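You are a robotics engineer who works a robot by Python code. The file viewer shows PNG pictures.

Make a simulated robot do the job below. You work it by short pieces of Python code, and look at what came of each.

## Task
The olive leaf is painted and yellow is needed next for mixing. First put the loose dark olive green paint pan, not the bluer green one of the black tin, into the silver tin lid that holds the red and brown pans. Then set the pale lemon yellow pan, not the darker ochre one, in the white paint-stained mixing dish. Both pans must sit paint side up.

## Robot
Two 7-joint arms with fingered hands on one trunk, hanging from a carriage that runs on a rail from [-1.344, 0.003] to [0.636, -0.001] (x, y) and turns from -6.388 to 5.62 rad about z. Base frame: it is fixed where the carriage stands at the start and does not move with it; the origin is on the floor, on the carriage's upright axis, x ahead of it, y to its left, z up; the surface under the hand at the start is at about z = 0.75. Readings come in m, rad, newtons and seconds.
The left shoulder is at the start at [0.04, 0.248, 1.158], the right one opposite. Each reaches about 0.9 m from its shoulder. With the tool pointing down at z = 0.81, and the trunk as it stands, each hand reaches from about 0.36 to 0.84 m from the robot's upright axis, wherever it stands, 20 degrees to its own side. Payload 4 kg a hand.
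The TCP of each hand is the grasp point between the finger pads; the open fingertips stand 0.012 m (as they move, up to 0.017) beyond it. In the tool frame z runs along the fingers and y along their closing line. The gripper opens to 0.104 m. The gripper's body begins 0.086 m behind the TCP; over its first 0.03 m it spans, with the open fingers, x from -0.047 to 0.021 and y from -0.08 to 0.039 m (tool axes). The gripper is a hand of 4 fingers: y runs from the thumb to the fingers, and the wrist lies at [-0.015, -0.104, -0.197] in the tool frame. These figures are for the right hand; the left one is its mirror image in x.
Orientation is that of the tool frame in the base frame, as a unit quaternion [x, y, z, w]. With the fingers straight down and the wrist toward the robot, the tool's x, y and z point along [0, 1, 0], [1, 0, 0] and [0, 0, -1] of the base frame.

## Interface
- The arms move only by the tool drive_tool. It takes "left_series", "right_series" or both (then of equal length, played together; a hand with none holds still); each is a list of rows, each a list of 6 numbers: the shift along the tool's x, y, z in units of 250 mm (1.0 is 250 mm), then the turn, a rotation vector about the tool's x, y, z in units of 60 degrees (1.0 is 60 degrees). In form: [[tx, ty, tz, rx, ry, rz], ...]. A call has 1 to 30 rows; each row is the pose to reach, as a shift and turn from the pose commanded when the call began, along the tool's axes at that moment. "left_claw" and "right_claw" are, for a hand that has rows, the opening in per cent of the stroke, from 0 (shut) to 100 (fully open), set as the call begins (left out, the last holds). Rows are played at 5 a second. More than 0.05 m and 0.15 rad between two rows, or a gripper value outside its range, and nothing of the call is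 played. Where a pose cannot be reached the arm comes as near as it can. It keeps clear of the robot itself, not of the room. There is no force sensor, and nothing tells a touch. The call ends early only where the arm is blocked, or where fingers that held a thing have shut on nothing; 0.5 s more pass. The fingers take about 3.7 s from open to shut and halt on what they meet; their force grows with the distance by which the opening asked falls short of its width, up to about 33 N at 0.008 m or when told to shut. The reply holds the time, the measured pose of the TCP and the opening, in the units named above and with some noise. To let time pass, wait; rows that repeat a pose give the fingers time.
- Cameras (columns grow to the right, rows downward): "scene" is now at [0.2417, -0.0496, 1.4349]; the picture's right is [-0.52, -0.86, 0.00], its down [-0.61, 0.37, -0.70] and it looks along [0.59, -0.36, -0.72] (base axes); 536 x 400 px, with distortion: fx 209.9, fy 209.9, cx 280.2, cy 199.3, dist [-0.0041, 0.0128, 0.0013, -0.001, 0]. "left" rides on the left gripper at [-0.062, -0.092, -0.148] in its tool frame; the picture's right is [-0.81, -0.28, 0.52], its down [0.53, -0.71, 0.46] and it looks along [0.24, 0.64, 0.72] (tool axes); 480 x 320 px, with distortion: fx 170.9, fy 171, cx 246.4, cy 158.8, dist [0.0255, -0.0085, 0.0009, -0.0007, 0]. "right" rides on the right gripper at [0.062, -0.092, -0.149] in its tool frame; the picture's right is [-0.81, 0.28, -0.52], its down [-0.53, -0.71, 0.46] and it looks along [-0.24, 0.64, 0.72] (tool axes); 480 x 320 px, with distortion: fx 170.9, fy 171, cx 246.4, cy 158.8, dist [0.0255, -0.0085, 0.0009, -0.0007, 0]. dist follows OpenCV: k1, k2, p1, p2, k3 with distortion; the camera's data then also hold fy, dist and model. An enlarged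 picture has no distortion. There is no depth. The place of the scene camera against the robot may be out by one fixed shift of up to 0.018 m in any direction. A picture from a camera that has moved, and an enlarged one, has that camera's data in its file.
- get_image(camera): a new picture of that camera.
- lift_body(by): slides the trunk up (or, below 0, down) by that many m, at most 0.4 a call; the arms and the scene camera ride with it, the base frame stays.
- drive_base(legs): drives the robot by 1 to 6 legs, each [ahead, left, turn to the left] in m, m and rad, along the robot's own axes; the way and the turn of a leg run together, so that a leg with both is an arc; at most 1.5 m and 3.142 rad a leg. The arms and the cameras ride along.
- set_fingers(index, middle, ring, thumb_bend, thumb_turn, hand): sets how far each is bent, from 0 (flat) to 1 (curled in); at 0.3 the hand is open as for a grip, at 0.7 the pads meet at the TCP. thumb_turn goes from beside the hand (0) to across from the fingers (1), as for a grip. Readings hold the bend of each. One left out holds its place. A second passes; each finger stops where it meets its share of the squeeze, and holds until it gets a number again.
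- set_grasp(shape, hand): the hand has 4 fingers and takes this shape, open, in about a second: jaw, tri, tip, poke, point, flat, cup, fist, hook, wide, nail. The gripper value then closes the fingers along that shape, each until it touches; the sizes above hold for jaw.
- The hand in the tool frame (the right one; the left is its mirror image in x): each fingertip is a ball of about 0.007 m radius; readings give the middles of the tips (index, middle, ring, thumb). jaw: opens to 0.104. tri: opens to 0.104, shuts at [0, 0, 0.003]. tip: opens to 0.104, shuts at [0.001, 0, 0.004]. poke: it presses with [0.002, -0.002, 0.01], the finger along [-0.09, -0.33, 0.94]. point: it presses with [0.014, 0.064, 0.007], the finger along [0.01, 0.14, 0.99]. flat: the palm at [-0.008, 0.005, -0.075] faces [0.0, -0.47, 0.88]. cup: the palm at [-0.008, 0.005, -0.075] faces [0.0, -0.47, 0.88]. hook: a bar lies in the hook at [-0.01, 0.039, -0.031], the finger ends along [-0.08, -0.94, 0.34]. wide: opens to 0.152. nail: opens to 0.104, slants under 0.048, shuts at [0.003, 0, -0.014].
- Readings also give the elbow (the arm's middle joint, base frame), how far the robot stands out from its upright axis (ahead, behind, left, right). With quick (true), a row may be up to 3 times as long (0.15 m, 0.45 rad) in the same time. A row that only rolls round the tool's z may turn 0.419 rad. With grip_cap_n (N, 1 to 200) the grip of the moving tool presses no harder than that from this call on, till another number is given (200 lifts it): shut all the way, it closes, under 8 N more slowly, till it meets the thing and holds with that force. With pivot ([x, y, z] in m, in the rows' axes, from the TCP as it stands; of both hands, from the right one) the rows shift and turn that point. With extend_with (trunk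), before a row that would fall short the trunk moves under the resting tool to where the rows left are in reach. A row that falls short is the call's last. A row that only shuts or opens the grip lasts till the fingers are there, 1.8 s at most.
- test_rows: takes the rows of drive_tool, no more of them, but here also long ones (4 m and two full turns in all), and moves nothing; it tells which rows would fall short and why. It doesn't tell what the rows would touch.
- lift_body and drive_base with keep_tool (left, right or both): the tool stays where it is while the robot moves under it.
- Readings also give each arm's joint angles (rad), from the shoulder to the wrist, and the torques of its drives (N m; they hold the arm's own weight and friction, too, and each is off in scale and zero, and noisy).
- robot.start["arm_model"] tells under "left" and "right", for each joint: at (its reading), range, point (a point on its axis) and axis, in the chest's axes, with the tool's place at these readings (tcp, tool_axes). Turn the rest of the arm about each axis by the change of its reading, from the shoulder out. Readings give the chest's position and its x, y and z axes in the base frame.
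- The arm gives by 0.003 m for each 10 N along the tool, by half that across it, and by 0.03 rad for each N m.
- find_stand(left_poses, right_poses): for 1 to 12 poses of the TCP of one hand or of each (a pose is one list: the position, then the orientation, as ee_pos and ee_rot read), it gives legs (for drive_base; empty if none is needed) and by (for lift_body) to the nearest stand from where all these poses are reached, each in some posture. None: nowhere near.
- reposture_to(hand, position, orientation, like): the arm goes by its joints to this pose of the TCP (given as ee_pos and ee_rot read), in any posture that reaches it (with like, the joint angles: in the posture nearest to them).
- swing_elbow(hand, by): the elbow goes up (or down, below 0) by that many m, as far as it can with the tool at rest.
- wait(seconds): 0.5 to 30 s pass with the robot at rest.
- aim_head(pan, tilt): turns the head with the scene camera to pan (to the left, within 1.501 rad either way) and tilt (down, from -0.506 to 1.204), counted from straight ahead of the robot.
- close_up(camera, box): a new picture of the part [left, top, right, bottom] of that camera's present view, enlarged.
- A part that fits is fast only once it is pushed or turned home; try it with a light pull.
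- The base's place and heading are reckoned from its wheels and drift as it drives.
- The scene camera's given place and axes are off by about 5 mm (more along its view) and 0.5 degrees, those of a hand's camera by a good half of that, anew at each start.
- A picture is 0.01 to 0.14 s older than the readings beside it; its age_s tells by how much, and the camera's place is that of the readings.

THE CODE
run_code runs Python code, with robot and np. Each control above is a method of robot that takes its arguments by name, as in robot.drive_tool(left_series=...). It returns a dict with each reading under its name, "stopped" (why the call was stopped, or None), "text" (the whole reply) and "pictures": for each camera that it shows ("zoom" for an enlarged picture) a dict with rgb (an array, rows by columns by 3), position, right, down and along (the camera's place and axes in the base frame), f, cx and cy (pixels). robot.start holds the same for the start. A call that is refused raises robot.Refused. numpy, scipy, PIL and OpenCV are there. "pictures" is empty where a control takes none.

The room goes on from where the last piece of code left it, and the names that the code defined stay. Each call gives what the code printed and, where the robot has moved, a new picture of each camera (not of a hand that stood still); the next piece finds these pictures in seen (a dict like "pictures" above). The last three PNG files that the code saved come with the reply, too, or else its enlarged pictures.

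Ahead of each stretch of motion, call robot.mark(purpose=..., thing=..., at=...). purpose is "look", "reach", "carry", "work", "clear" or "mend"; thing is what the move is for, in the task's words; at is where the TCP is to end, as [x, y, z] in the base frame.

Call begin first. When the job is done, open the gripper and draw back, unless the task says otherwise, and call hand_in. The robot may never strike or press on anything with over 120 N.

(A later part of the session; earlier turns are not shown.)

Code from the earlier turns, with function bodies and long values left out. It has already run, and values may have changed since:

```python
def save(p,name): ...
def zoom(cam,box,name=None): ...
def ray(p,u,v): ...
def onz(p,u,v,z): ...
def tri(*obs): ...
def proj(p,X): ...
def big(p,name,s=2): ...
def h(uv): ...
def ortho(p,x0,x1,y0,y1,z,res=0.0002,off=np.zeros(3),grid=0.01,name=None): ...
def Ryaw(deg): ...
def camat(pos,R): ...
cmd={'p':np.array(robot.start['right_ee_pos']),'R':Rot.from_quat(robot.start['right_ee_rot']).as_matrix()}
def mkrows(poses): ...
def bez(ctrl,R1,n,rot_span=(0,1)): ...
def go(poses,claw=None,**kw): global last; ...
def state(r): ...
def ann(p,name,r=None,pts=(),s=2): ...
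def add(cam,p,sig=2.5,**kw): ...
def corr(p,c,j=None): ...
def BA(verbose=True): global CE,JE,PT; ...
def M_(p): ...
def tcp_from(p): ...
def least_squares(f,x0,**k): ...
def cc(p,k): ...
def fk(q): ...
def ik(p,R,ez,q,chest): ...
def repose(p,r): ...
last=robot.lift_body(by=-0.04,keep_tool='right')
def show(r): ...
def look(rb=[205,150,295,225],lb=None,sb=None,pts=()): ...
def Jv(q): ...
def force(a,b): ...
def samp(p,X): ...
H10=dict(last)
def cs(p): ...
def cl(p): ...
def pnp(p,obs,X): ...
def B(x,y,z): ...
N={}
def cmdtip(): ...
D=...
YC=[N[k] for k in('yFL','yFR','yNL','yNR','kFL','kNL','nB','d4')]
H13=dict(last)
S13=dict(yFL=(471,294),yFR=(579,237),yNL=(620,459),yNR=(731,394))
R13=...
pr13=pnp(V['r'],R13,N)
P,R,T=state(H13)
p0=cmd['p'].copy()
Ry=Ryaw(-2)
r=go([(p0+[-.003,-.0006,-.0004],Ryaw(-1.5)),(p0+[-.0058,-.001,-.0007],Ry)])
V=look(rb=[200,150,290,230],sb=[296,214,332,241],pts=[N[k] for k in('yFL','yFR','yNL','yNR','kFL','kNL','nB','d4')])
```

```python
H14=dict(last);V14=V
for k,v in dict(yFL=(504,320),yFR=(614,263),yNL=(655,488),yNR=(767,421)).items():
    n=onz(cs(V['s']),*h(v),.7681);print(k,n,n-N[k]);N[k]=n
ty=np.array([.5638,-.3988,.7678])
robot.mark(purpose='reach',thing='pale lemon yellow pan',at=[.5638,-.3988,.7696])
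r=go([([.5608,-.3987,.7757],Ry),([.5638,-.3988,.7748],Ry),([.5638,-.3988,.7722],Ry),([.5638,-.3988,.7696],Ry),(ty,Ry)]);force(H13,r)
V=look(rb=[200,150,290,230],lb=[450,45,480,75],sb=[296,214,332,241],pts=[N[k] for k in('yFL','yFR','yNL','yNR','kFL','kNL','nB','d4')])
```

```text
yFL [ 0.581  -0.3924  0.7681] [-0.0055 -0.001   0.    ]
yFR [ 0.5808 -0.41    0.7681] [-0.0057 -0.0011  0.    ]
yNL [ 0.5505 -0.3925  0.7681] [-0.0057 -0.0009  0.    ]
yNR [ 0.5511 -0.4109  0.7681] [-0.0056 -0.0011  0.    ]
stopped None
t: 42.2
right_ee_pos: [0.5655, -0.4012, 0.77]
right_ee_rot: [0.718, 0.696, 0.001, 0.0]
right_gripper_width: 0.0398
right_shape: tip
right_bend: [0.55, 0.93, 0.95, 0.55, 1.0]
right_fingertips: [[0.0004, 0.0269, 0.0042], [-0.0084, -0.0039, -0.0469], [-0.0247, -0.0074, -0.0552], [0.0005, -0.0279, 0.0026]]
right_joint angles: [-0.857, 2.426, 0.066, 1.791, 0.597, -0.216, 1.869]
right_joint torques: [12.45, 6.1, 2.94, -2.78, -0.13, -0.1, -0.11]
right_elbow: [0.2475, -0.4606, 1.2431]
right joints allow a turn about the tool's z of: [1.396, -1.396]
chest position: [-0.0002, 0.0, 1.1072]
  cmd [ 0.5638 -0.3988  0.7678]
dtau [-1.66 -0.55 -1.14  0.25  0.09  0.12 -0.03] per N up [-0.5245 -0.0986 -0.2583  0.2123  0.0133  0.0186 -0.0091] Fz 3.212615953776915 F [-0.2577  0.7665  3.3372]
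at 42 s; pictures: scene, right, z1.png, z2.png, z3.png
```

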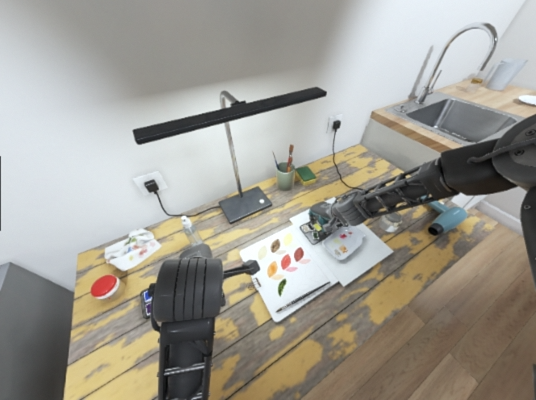

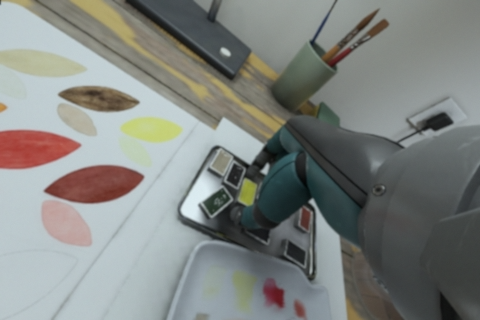

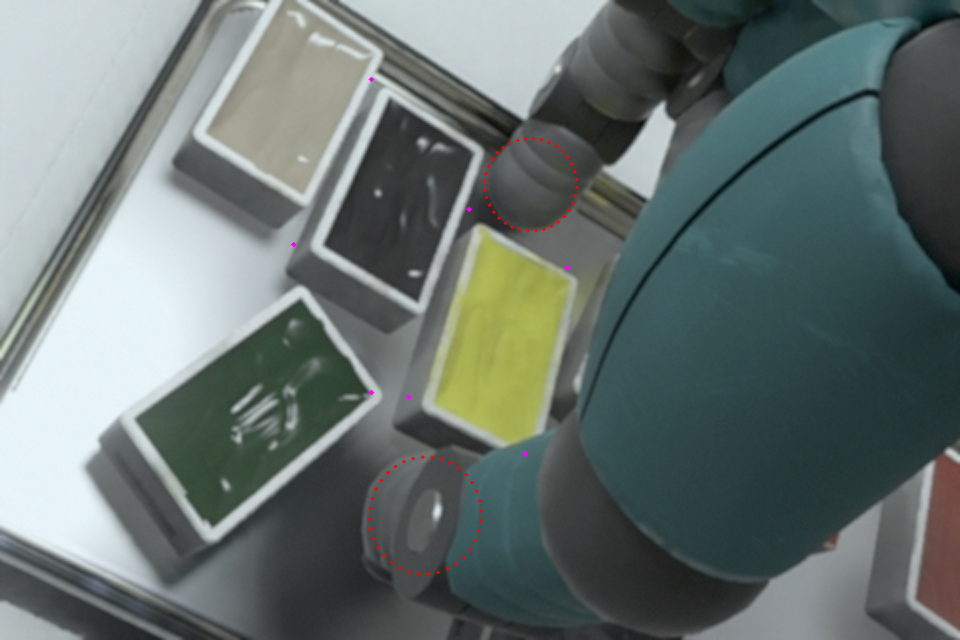

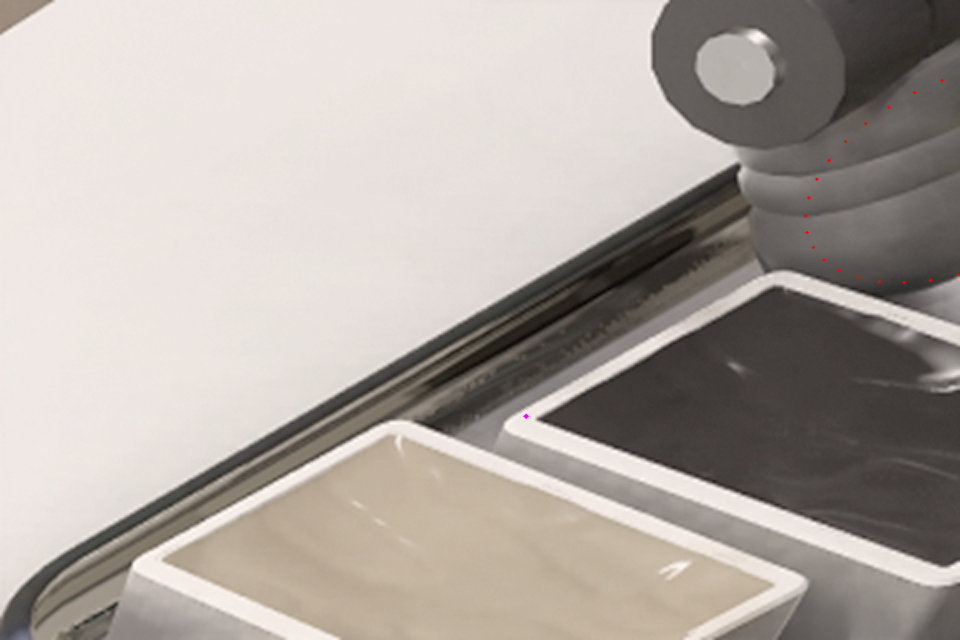

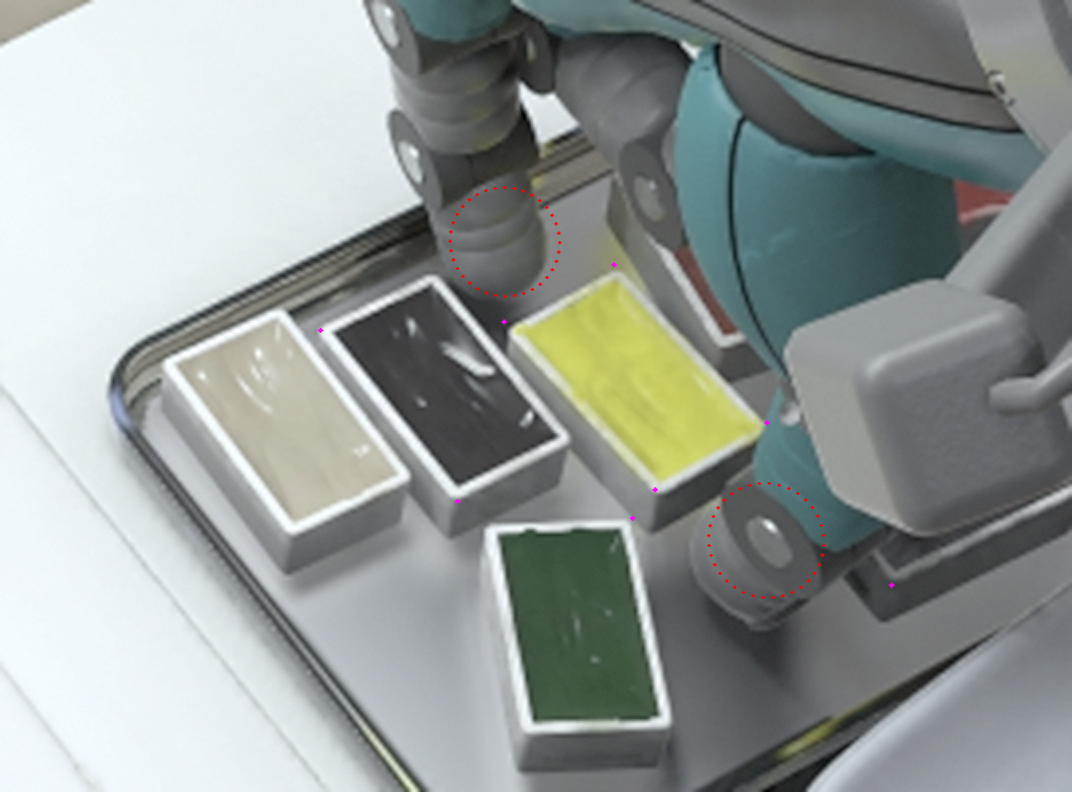

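```python
H15=dict(last);V15=V
for k,v in dict(yFL=(507,328),yFR=(615,271),yNL=(659,494),yNR=(770,428)).items():
    n=onz(cs(V['s']),*h(v),.7681);print(k,n,n-N[k]);N[k]=n
R15=dict(yFL=(478,221),yFR=(580,281),yNL=(421,406),kFL=(383,86),kNL=(308,249),bNL=(192,132),nA=(302,284),nB=(383,396))
pr15=pnp(V['r'],R15,N)
print('index',tri((pr15,*h((531,187))),(cs(V['s']),*h((494,246)))),onz(pr15,*h((531,187)),.766),onz(cs(V['s']),*h((494,246)),.766))
print('thumb',tri((pr15,*h((423,514))),(cs(V['s']),*h((752,558)))),onz(pr15,*h((423,514)),.7667),onz(cs(V['s']),*h((752,558)),.7667))
print('IP',tri((cs(V['s']),*h((767,541))),(pr15,*h((424,520)))),'DIP',tri((cl(V['l']),*h((736,68))),(cs(V['s']),*h((410,163))),(pr15,*h((553,77)))))
P,R,T=state(H15);print(P+R@T[0],P+R@T[3])
```

```text
yFL [ 0.5801 -0.3925  0.7681] [-0.0009 -0.0001  0.    ]
yFR [ 0.5801 -0.4099  0.7681] [-0.0008  0.0002  0.    ]
yNL [ 0.5498 -0.3929  0.7681] [-0.0007 -0.0004  0.    ]
yNR [ 0.5504 -0.411   0.7681] [-0.0007 -0.0001  0.    ]
pnp [-0.0013 -0.0005 -0.0007  0.0021 -0.0028 -0.0021] 7.508831513035882
index (array([ 0.593 , -0.4006,  0.7647]), [0.00041974831449260655, 0.00041974831449274945]) [ 0.5917 -0.3996  0.766 ] [ 0.5926 -0.4003  0.766 ]
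thumb (array([ 0.5392, -0.3997,  0.7625]), [0.0002757362405605031, 0.00027573624056036574]) [ 0.5376 -0.3979  0.7667] [ 0.5369 -0.3974  0.7667]
IP (array([ 0.5293, -0.3904,  0.785 ]), [5.660767590256823e-05, 5.6607675902472556e-05]) DIP (array([ 0.6029, -0.393 ,  0.7774]), [0.0003781006536531732, 0.00027703904014994644, 0.00010277253733631718])
[ 0.5924 -0.4016  0.7658] [ 0.5376 -0.3998  0.7674]
at 42 s; pictures: none, as the robot has not moved
```

```python
Ry=Ryaw(-.5)
p1=cmd['p']+[0,-.0015,.0009]
r=go([(p1,Ry)]);force(H13,r)
r=go([(p1,Ry)],claw=0,grip_cap_n=3);force(H13,r)
V=look(rb=[200,150,290,230],sb=[296,214,332,241],pts=[N[k] for k in('yFL','yFR','yNL','yNR','kFL','kNL','nB','d4')])
```

```text
stopped None
t: 42.8
right_ee_pos: [0.566, -0.4, 0.7703]
right_ee_rot: [0.711, 0.703, 0.002, 0.0]
right_gripper_width: 0.0398
right_shape: tip
right_bend: [0.55, 0.93, 0.95, 0.55, 1.0]
right_fingertips: [[0.0004, 0.0269, 0.0042], [-0.0084, -0.0039, -0.0469], [-0.0247, -0.0074, -0.0552], [0.001, -0.0274, 0.0032]]
right_joint angles: [-0.857, 2.423, 0.061, 1.785, 0.588, -0.199, 1.859]
right_joint torques: [11.71, 5.58, 2.57, -2.85, -0.14, -0.31, -0.2]
right_elbow: [0.2458, -0.4613, 1.2452]
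right joints allow a turn about the tool's z of: [1.571, -1.396]
chest position: [-0.0001, 0.0002, 1.1071]
  cmd [ 0.5638 -0.4003  0.7687]
dtau [-2.4  -1.07 -1.51  0.18  0.08 -0.09 -0.12] per N up [-0.5241 -0.0999 -0.2583  0.212   0.0116  0.0177 -0.0091] Fz 4.51898964333404 F [-0.9977  1.3231  5.2198]
stopped None
t: 44.3
right_ee_pos: [0.5661, -0.4004, 0.7706]
right_ee_rot: [0.711, 0.703, 0.001, 0.0]
right_gripper_width: 0.0258
right_shape: tip
right_bend: [0.6, 0.96, 0.98, 0.6, 1.0]
right_fingertips: [[-0.0001, 0.0201, 0.0044], [-0.0075, -0.0044, -0.051], [-0.0256, -0.0068, -0.0592], [0.0003, -0.0222, 0.003]]
right_joint angles: [-0.855, 2.423, 0.061, 1.785, 0.588, -0.199, 1.859]
right_joint torques: [11.73, 6.8, 3.28, -2.93, -0.09, -0.11, -0.06]
right_elbow: [0.2472, -0.4594, 1.2454]
right joints allow a turn about the tool's z of: [1.571, -1.396]
chest position: [-0.0002, 0.0, 1.1071]
  cmd [ 0.5638 -0.4003  0.7687]
dtau [-2.38  0.15 -0.8   0.1   0.13  0.11  0.02] per N up [-0.5248 -0.1001 -0.2589  0.2127  0.0116  0.0179 -0.0091] Fz 3.680287344593899 F [-3.5594 -0.2147  6.8155]
at 44 s; pictures: scene, right, z1.png, z3.png
```

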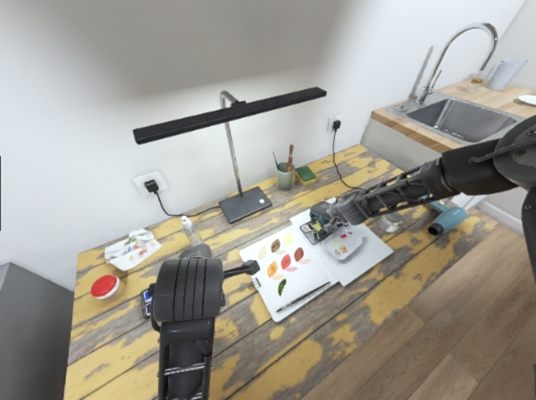

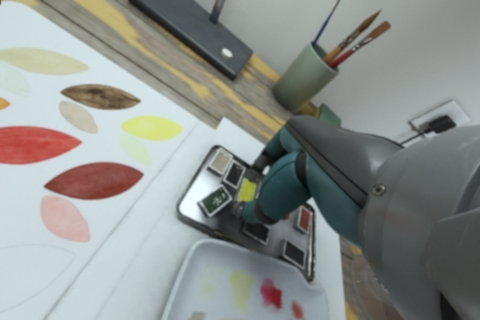

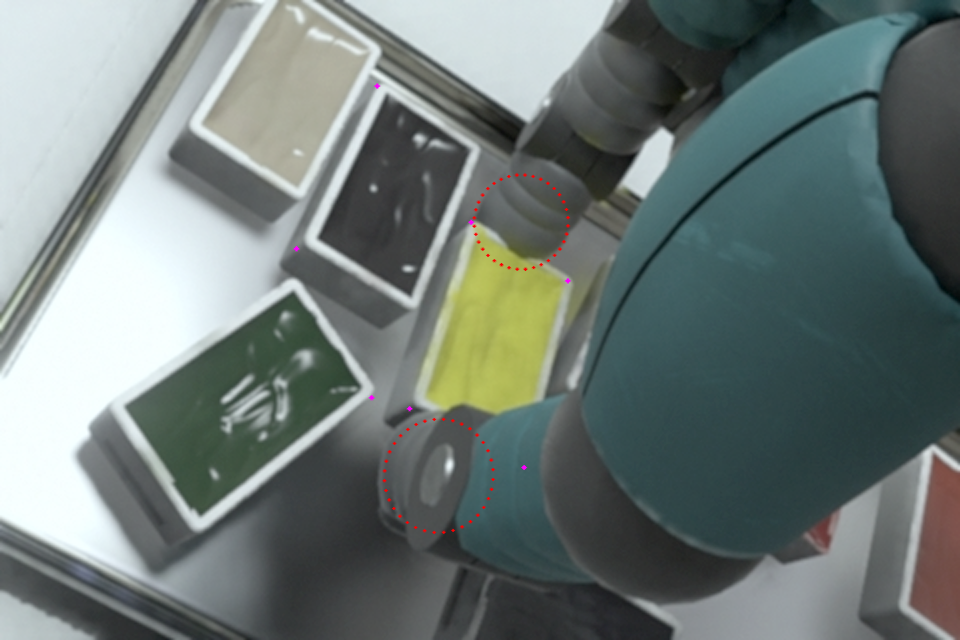

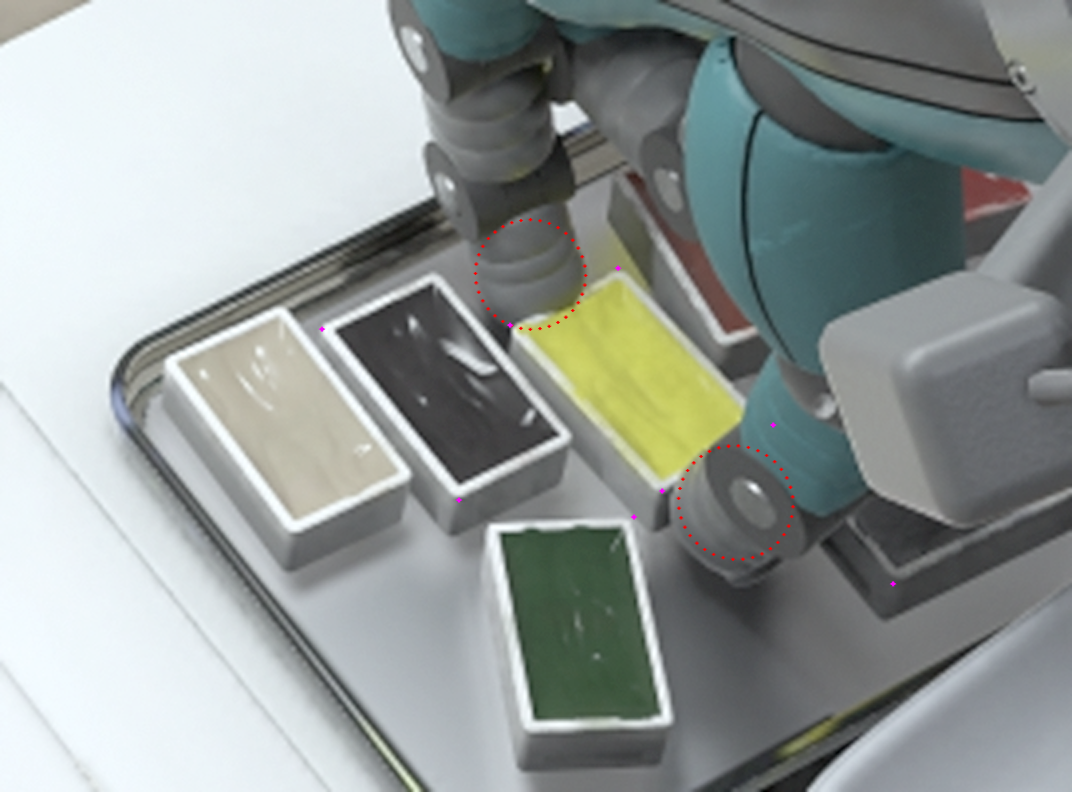

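```python
H16=dict(last);V16=V
td=np.array([.464,-.446,.7715])
robot.mark(purpose='carry',thing='pale lemon yellow pan into the white mixing dish',at=[float(v) for v in td+[0,0,.002]])
p0=cmd['p'].copy()
r=go([(p0+[0.0005,0,d],Ry) for d in(.003,.008,.014)])
V=look(rb=[200,150,290,230],sb=[296,214,332,241])
```

```text
stopped None
t: 45.3
right_ee_pos: [0.5646, -0.4015, 0.7849]
right_ee_rot: [0.711, 0.703, 0.001, 0.0]
right_gripper_width: 0.0258
right_shape: tip
right_bend: [0.59, 0.97, 0.98, 0.6, 1.0]
right_fingertips: [[-0.0001, 0.0201, 0.0044], [-0.0077, -0.0033, -0.0528], [-0.0252, -0.0059, -0.0599], [0.0003, -0.0222, 0.003]]
right_joint angles: [-0.812, 2.452, 0.028, 1.799, 0.618, -0.178, 1.857]
right_joint torques: [13.7, 7.57, 3.63, -3.57, -0.01, -0.02, -0.01]
right_elbow: [0.2405, -0.4528, 1.2594]
right joints allow a turn about the tool's z of: [1.571, -1.571]
chest position: [-0.0004, 0.0002, 1.1071]
  cmd [ 0.5643 -0.4003  0.7827]
at 45 s; pictures: scene, right, z1.png, z3.png
```

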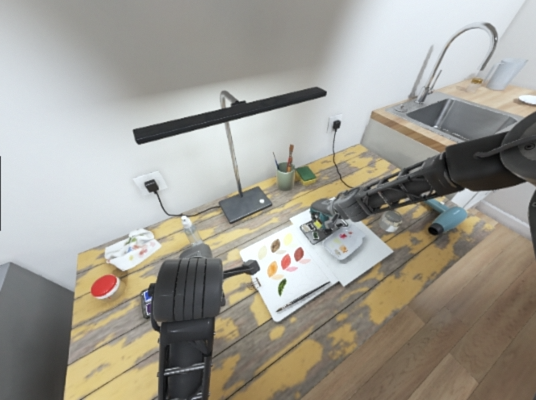

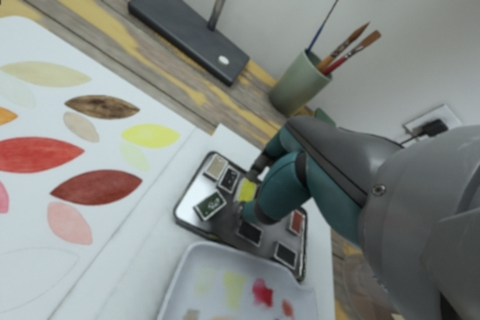

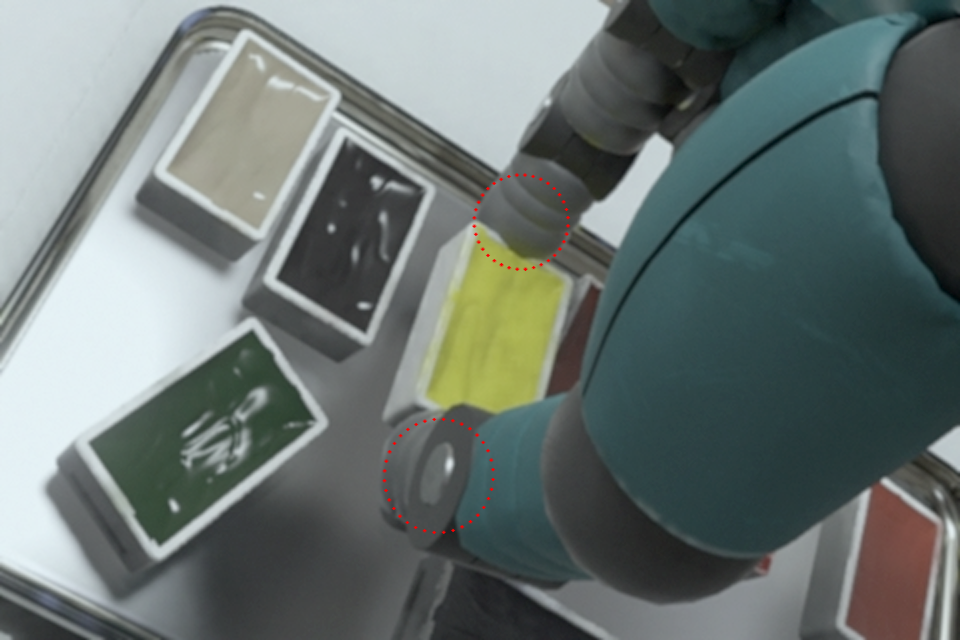

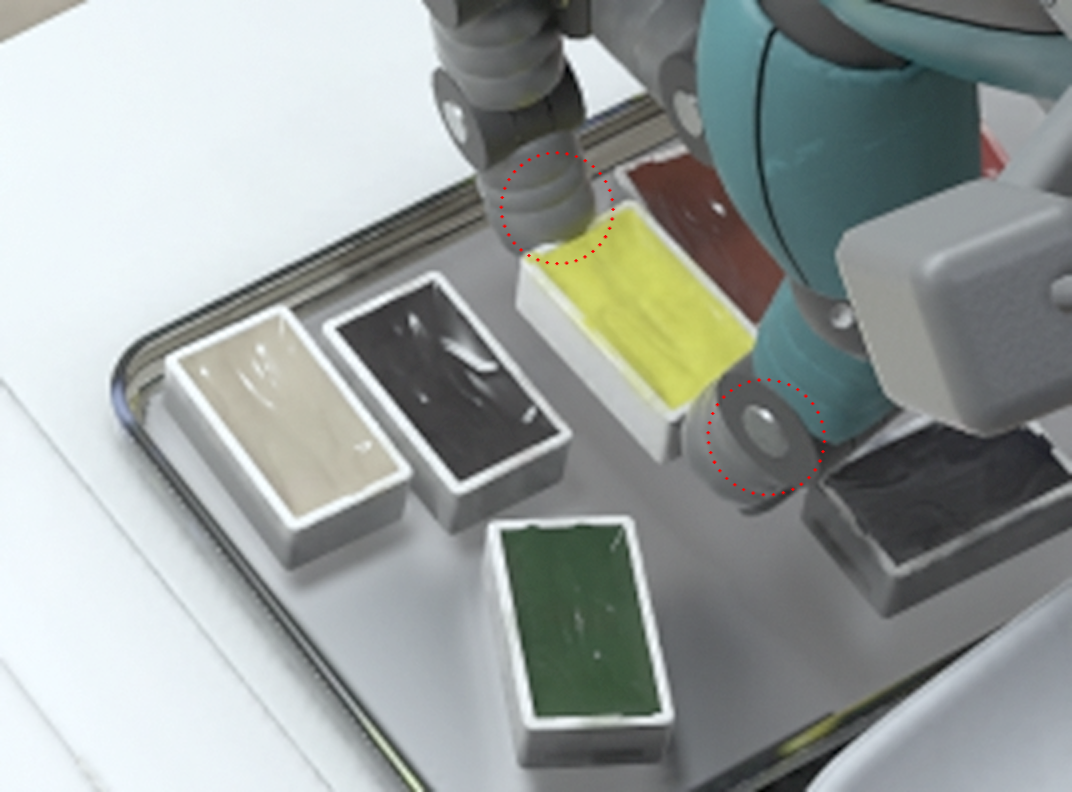

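```python
Rd=Ryaw(35)
td=np.array([.4655,-.449,.7718])
robot.mark(purpose='carry',thing='pale lemon yellow pan into the white mixing dish',at=[float(v) for v in td+[0,0,.002]])
p0=cmd['p'].copy()
ps_=bez([p0+[-.004,-.002,.024],td+[.006,.003,.04],td+[0,0,.009]],Rd,14,(0,.9))
t=robot.test_rows(right_series=mkrows(ps_+[(td,Rd)]))['text'];print(t)
print(np.array([p for p,_ in ps_]))
if t.startswith('every'):
    r=go(ps_)
    V=look(rb=[170,130,320,270],sb=[312,222,376,270])
```

```text
every row is in reach
right fingertips at the last pose, as now bent (base frame): [[0.483, -0.438, 0.769], [0.467, -0.459, 0.826], [0.476, -0.474, 0.833], [0.448, -0.463, 0.77]]
[[ 0.5635 -0.4007  0.7853]
 [ 0.5613 -0.4018  0.7887]
 [ 0.5568 -0.404   0.7925]
 [ 0.5498 -0.4075  0.7962]
 [ 0.5402 -0.4122  0.7993]
 [ 0.5285 -0.4179  0.8015]
 [ 0.5156 -0.4243  0.8024]
 [ 0.5028 -0.4306  0.8019]
 [ 0.4909 -0.4365  0.8   ]
 [ 0.4811 -0.4413  0.7968]
 [ 0.4738 -0.4449  0.7928]
 [ 0.469  -0.4473  0.7883]
 [ 0.4665 -0.4485  0.7841]
 [ 0.4655 -0.449   0.7808]]
stopped None
t: 48.4
right_ee_pos: [0.4669, -0.4516, 0.7844]
right_ee_rot: [0.461, 0.887, 0.001, 0.002]
right_gripper_width: 0.0258
right_shape: tip
right_bend: [0.59, 0.97, 0.98, 0.6, 1.0]
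right_fingertips: [[-0.0001, 0.0201, 0.0044], [-0.0077, -0.0033, -0.0528], [-0.0252, -0.0059, -0.0599], [0.0003, -0.0222, 0.003]]
right_joint angles: [-0.532, 2.169, -0.264, 1.827, 0.187, 0.311, 1.475]
right_joint torques: [9.81, 11.74, 4.79, -2.88, 0.24, 0.03, -0.06]
right_elbow: [0.1557, -0.5192, 1.2451]
right joints allow a turn about the tool's z of: [3.316, -6.283]
chest position: [-0.0003, 0.0002, 1.1072]
  cmd [ 0.4655 -0.449   0.7808]
at 48 s; pictures: scene, right, z1.png, z3.png
```

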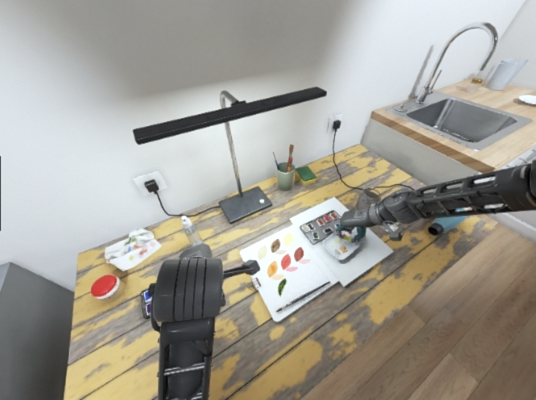

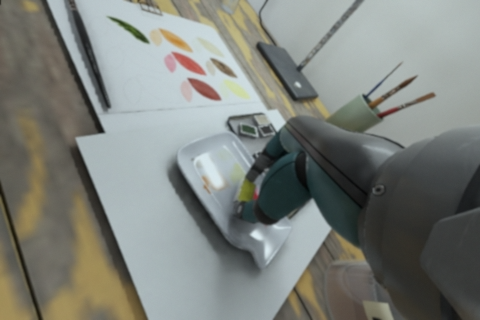

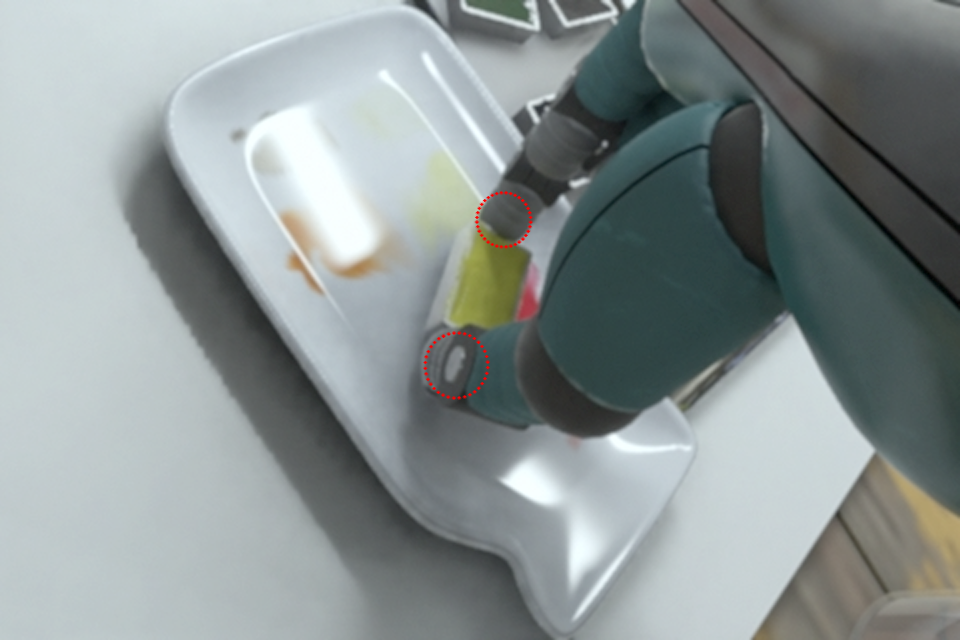

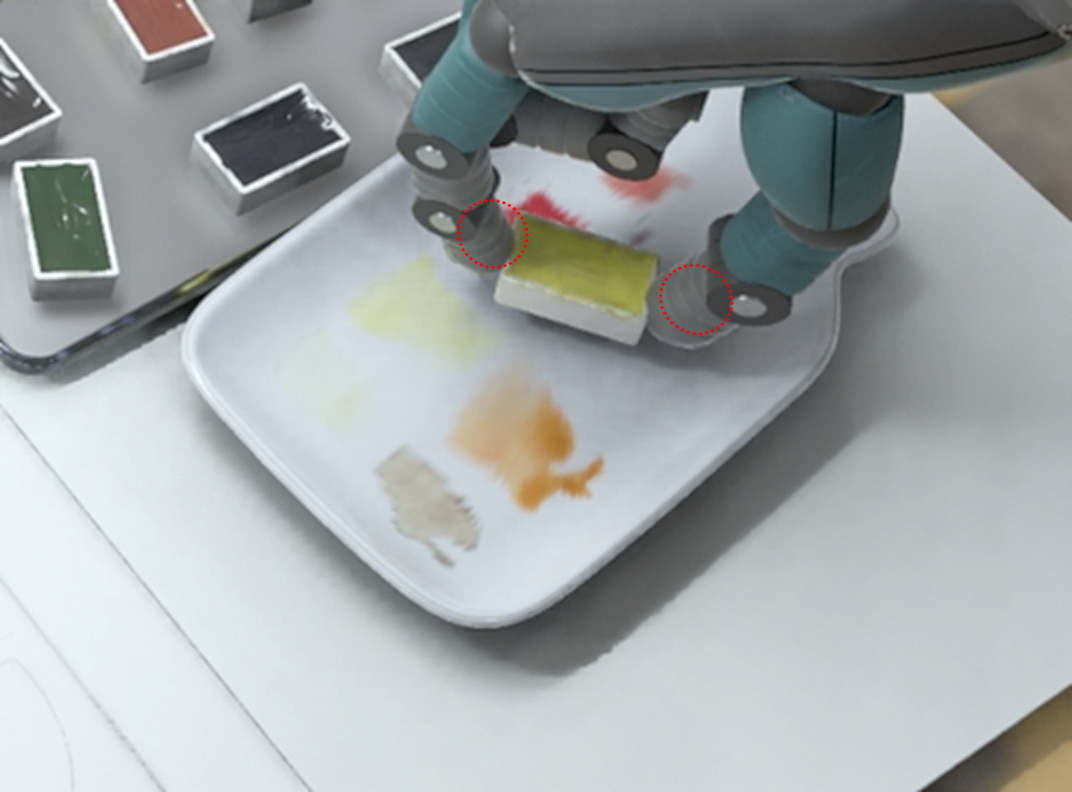

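```python
H17=dict(last)
td[2]=.7714
r=go(bez([td],Rd,3));force(H17,r)
V=look(rb=[200,150,290,230],sb=[324,226,364,256])
```

```text
stopped None
t: 49.4
right_ee_pos: [0.4667, -0.4487, 0.7754]
right_ee_rot: [0.461, 0.887, 0.001, 0.001]
right_gripper_width: 0.026
right_shape: tip
right_bend: [0.6, 0.97, 0.98, 0.6, 1.0]
right_fingertips: [[-0.0001, 0.0201, 0.0044], [-0.0077, -0.0033, -0.0528], [-0.0252, -0.0059, -0.0599], [0.0003, -0.0222, 0.003]]
right_joint angles: [-0.559, 2.155, -0.244, 1.822, 0.185, 0.298, 1.468]
right_joint torques: [8.0, 11.77, 3.85, -2.64, 0.12, -0.19, -0.09]
right_elbow: [0.1574, -0.5203, 1.2348]
right joints allow a turn about the tool's z of: [3.316, -6.283]
chest position: [-0.0004, -0.0001, 1.1073]
  cmd [ 0.4655 -0.449   0.7714]
dtau [-1.81  0.03 -0.94  0.24 -0.12 -0.22 -0.03] per N up [-0.4265 -0.1701 -0.2972  0.1186 -0.0389 -0.0226 -0.009 ] Fz 3.439376519383592 F [-0.4461  0.2262  3.8463]
at 49 s; pictures: scene, right, z1.png, z3.png
```

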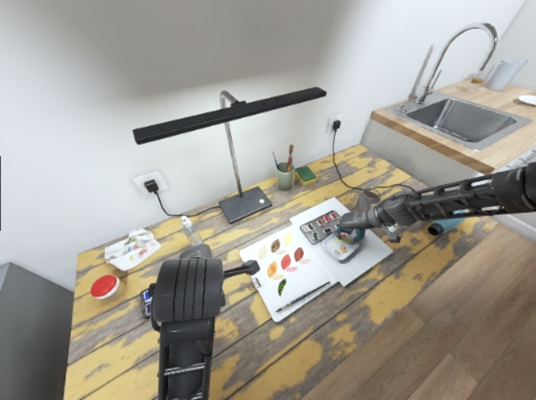

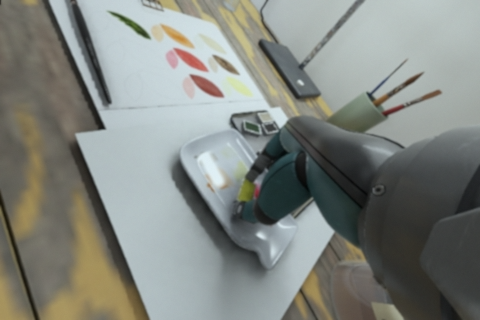

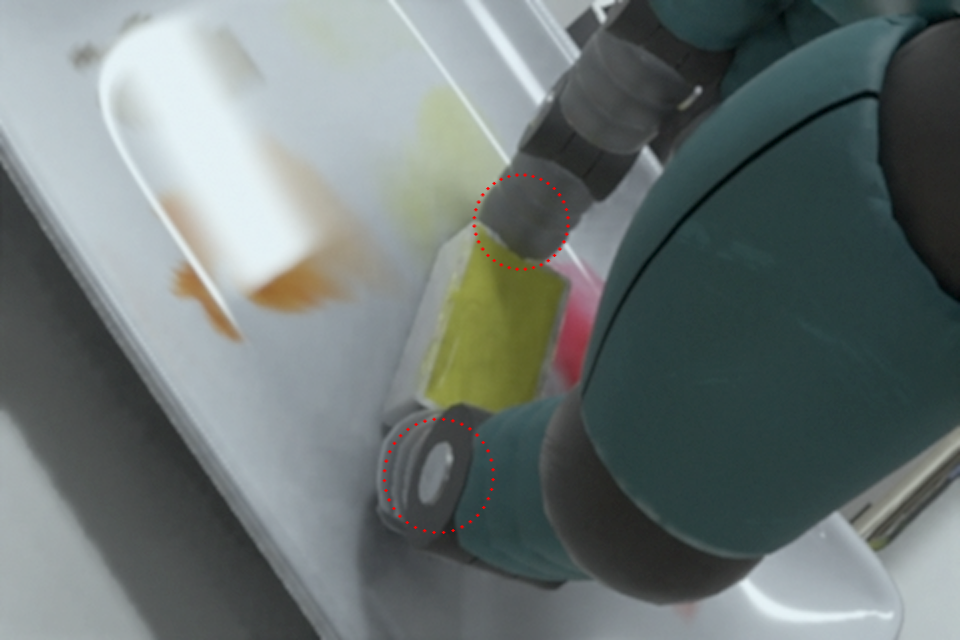

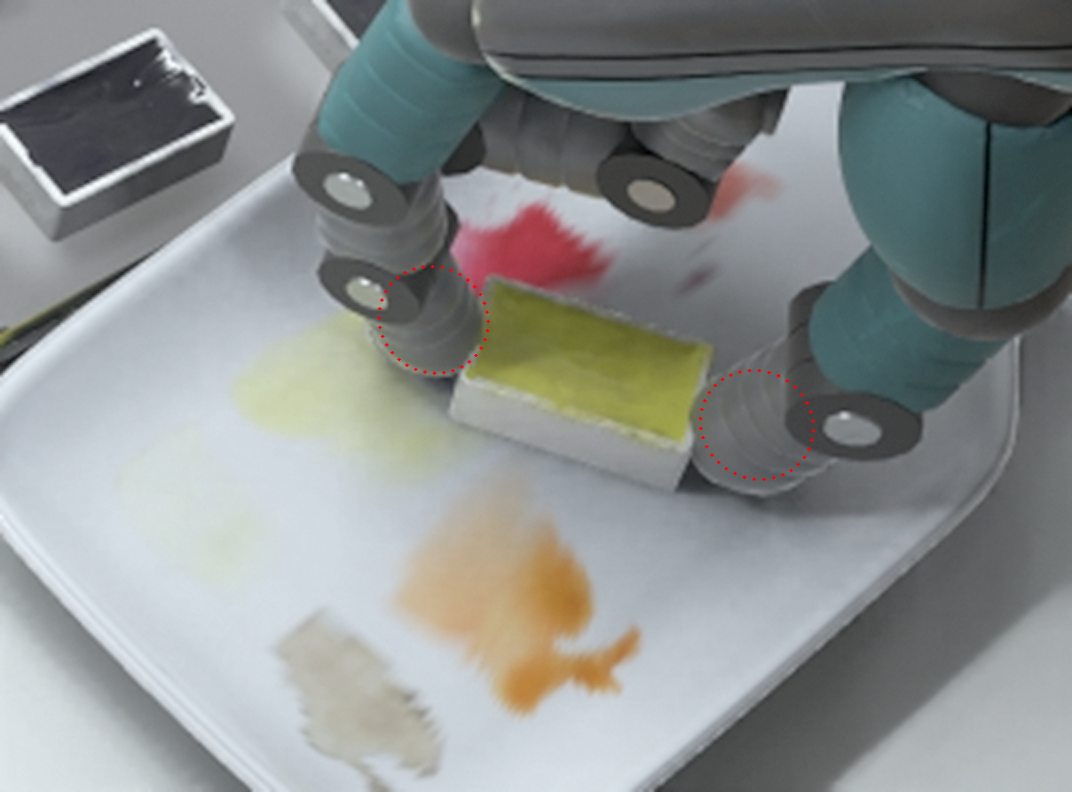

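```python
end=np.array([.39,-.50,.93])
robot.mark(purpose='clear',thing='pale lemon yellow pan',at=[float(v) for v in end])
p0=cmd['p']+[0,0,.0012]
r=go([(p0,Rd)]*3,claw=37)
if r['right_gripper_width']>.032:
    r=go([(p0+[0,0,d],Rd) for d in(.005,.013,.024)])
    ps_=bez([cmd['p']+[0,0,.08],end],Ryaw(25),12)
    t=robot.test_rows(right_series=mkrows(ps_))['text'];print(t)
    if t.startswith('every'): r=go(ps_,claw=100,grip_cap_n=200)
big(zoom('scene',[294,205,374,265]),'z1.png')
big(zoom('scene',[200,150,480,360]),'z2.png')
pr_=robot.get_image(camera='right')['pictures']['right'];u,v=proj(pr_,[.51,-.42,.765])
big(zoom('right',[int(u-60),int(v-45),int(u+60),int(v+45)]),'z3.png')
```

```text
stopped None
t: 50.5
right_ee_pos: [0.4665, -0.4485, 0.7759]
right_ee_rot: [0.462, 0.887, 0.002, 0.001]
right_gripper_width: 0.0415
right_shape: tip
right_bend: [0.53, 0.94, 0.96, 0.55, 1.0]
right_fingertips: [[0.0005, 0.0283, 0.0043], [-0.0074, -0.0036, -0.0487], [-0.0247, -0.0069, -0.0565], [-0.0003, -0.0282, 0.003]]
right_joint angles: [-0.559, 2.154, -0.244, 1.82, 0.185, 0.298, 1.468]
right_joint torques: [8.58, 12.13, 4.19, -2.45, 0.12, 0.13, -0.04]
right_elbow: [0.1565, -0.5241, 1.2382]
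right joints allow a turn about the tool's z of: [3.316, -6.283]
chest position: [-0.0002, 0.0001, 1.1071]
  cmd [ 0.4655 -0.449   0.7726]
stopped None
t: 51.6
right_ee_pos: [0.4656, -0.4504, 0.7971]
right_ee_rot: [0.462, 0.887, 0.001, 0.0]
right_gripper_width: 0.0378
right_shape: tip
right_bend: [0.54, 0.93, 0.95, 0.55, 1.0]
right_fingertips: [[0.0003, 0.0272, 0.004], [-0.0076, -0.0047, -0.0475], [-0.0248, -0.0072, -0.0554], [0.0002, -0.0271, 0.0034]]
right_joint angles: [-0.48, 2.199, -0.3, 1.848, 0.197, 0.326, 1.489]
right_joint torques: [9.41, 12.44, 4.91, -3.13, 0.26, 0.15, -0.02]
right_elbow: [0.1518, -0.5151, 1.2562]
right joints allow a turn about the tool's z of: [3.316, -6.283]
chest position: [-0.0003, 0.0002, 1.1071]
  cmd [ 0.4655 -0.449   0.7966]
every row is in reach
right fingertips at the last pose, as now bent (base frame): [[0.415, -0.489, 0.927], [0.39, -0.51, 0.978], [0.395, -0.526, 0.986], [0.366, -0.512, 0.928]]
stopped None
t: 54.4
right_ee_pos: [0.388, -0.5009, 0.9324]
right_ee_rot: [0.537, 0.844, 0.001, 0.001]
right_gripper_width: 0.0981
right_shape: tip
right_bend: [0.3, 0.93, 0.95, 0.34, 0.98]
right_fingertips: [[0.0003, 0.057, 0.0016], [-0.0076, -0.0047, -0.0475], [-0.0248, -0.0072, -0.0554], [-0.0001, -0.0585, 0.0022]]
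right_joint angles: [0.126, 2.449, -0.75, 2.046, 0.094, 0.497, 1.737]
right_joint torques: [4.53, 12.9, 4.48, -4.67, 0.36, 0.05, -0.08]
right_elbow: [0.0353, -0.4712, 1.3449]
right joints allow a turn about the tool's z of: [0.349, -5.585]
chest position: [-0.0005, 0.0002, 1.1068]
  cmd [ 0.39 -0.5   0.93]
at 54 s; pictures: scene, right, z1.png, z2.png, z3.png
```

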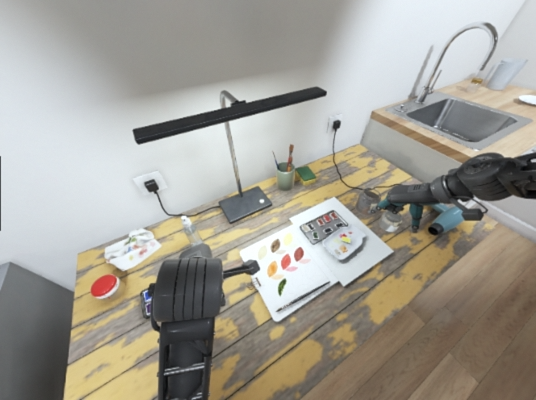

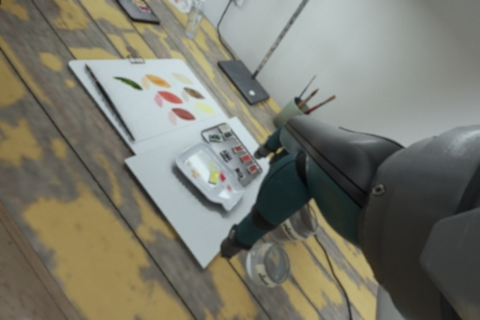

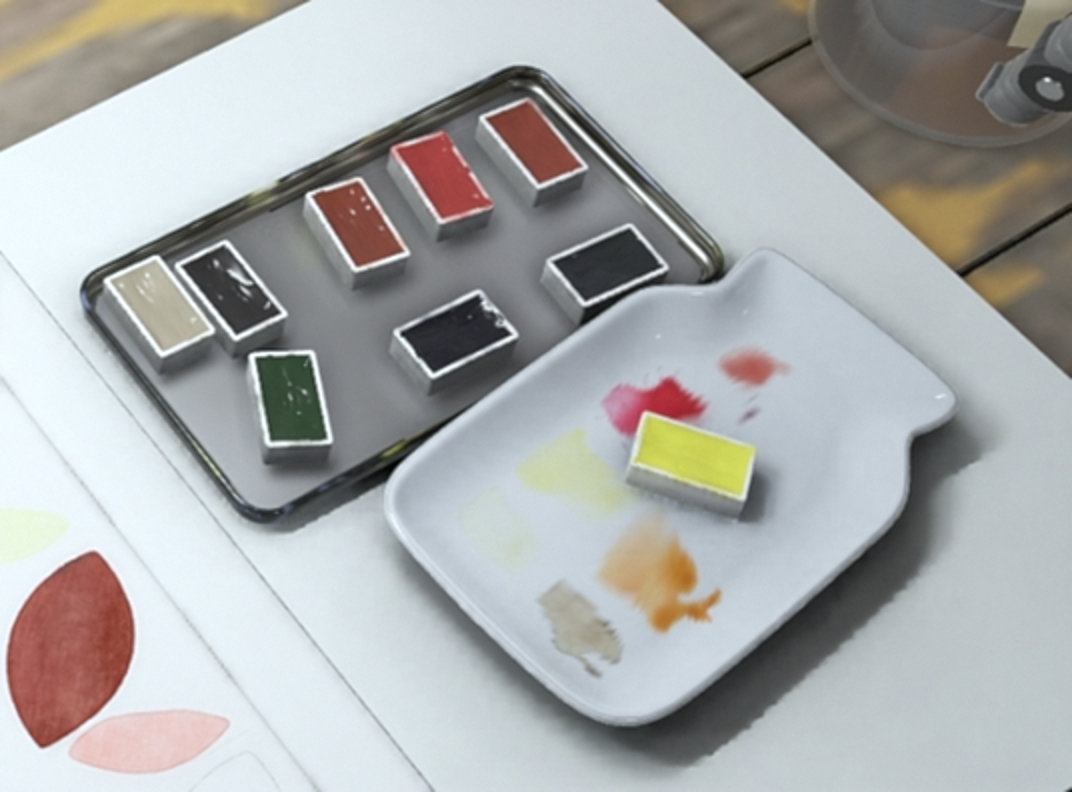

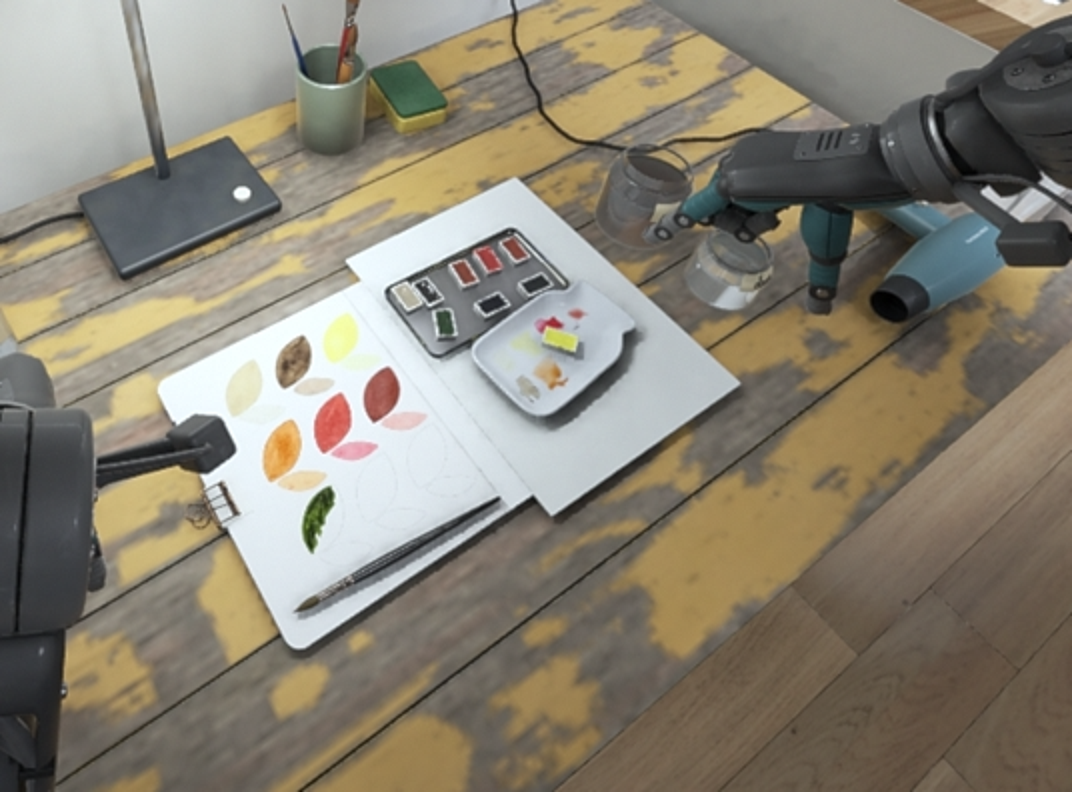

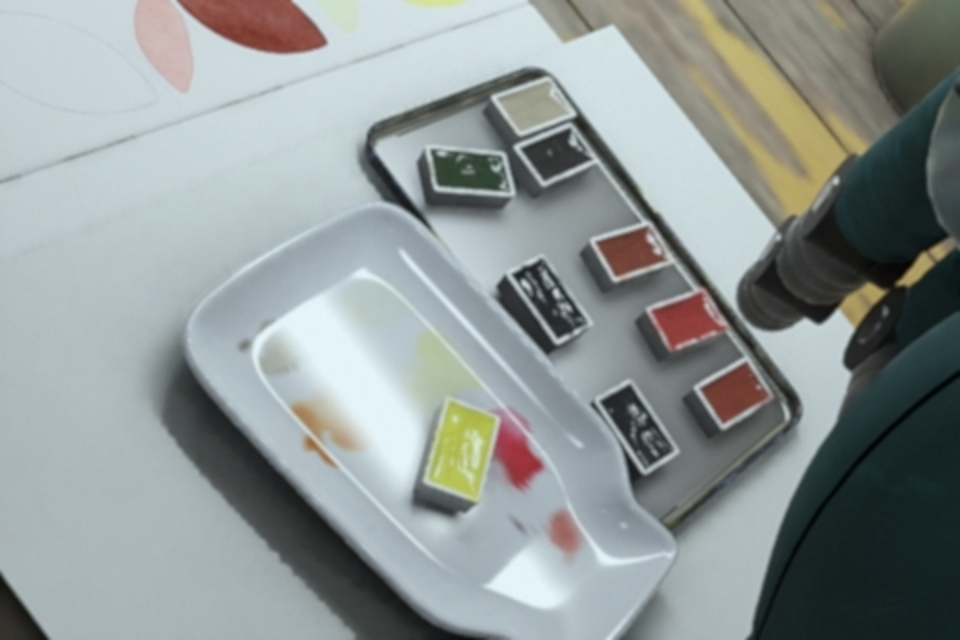

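Request:
hand_in()

```text
Handed in.
```

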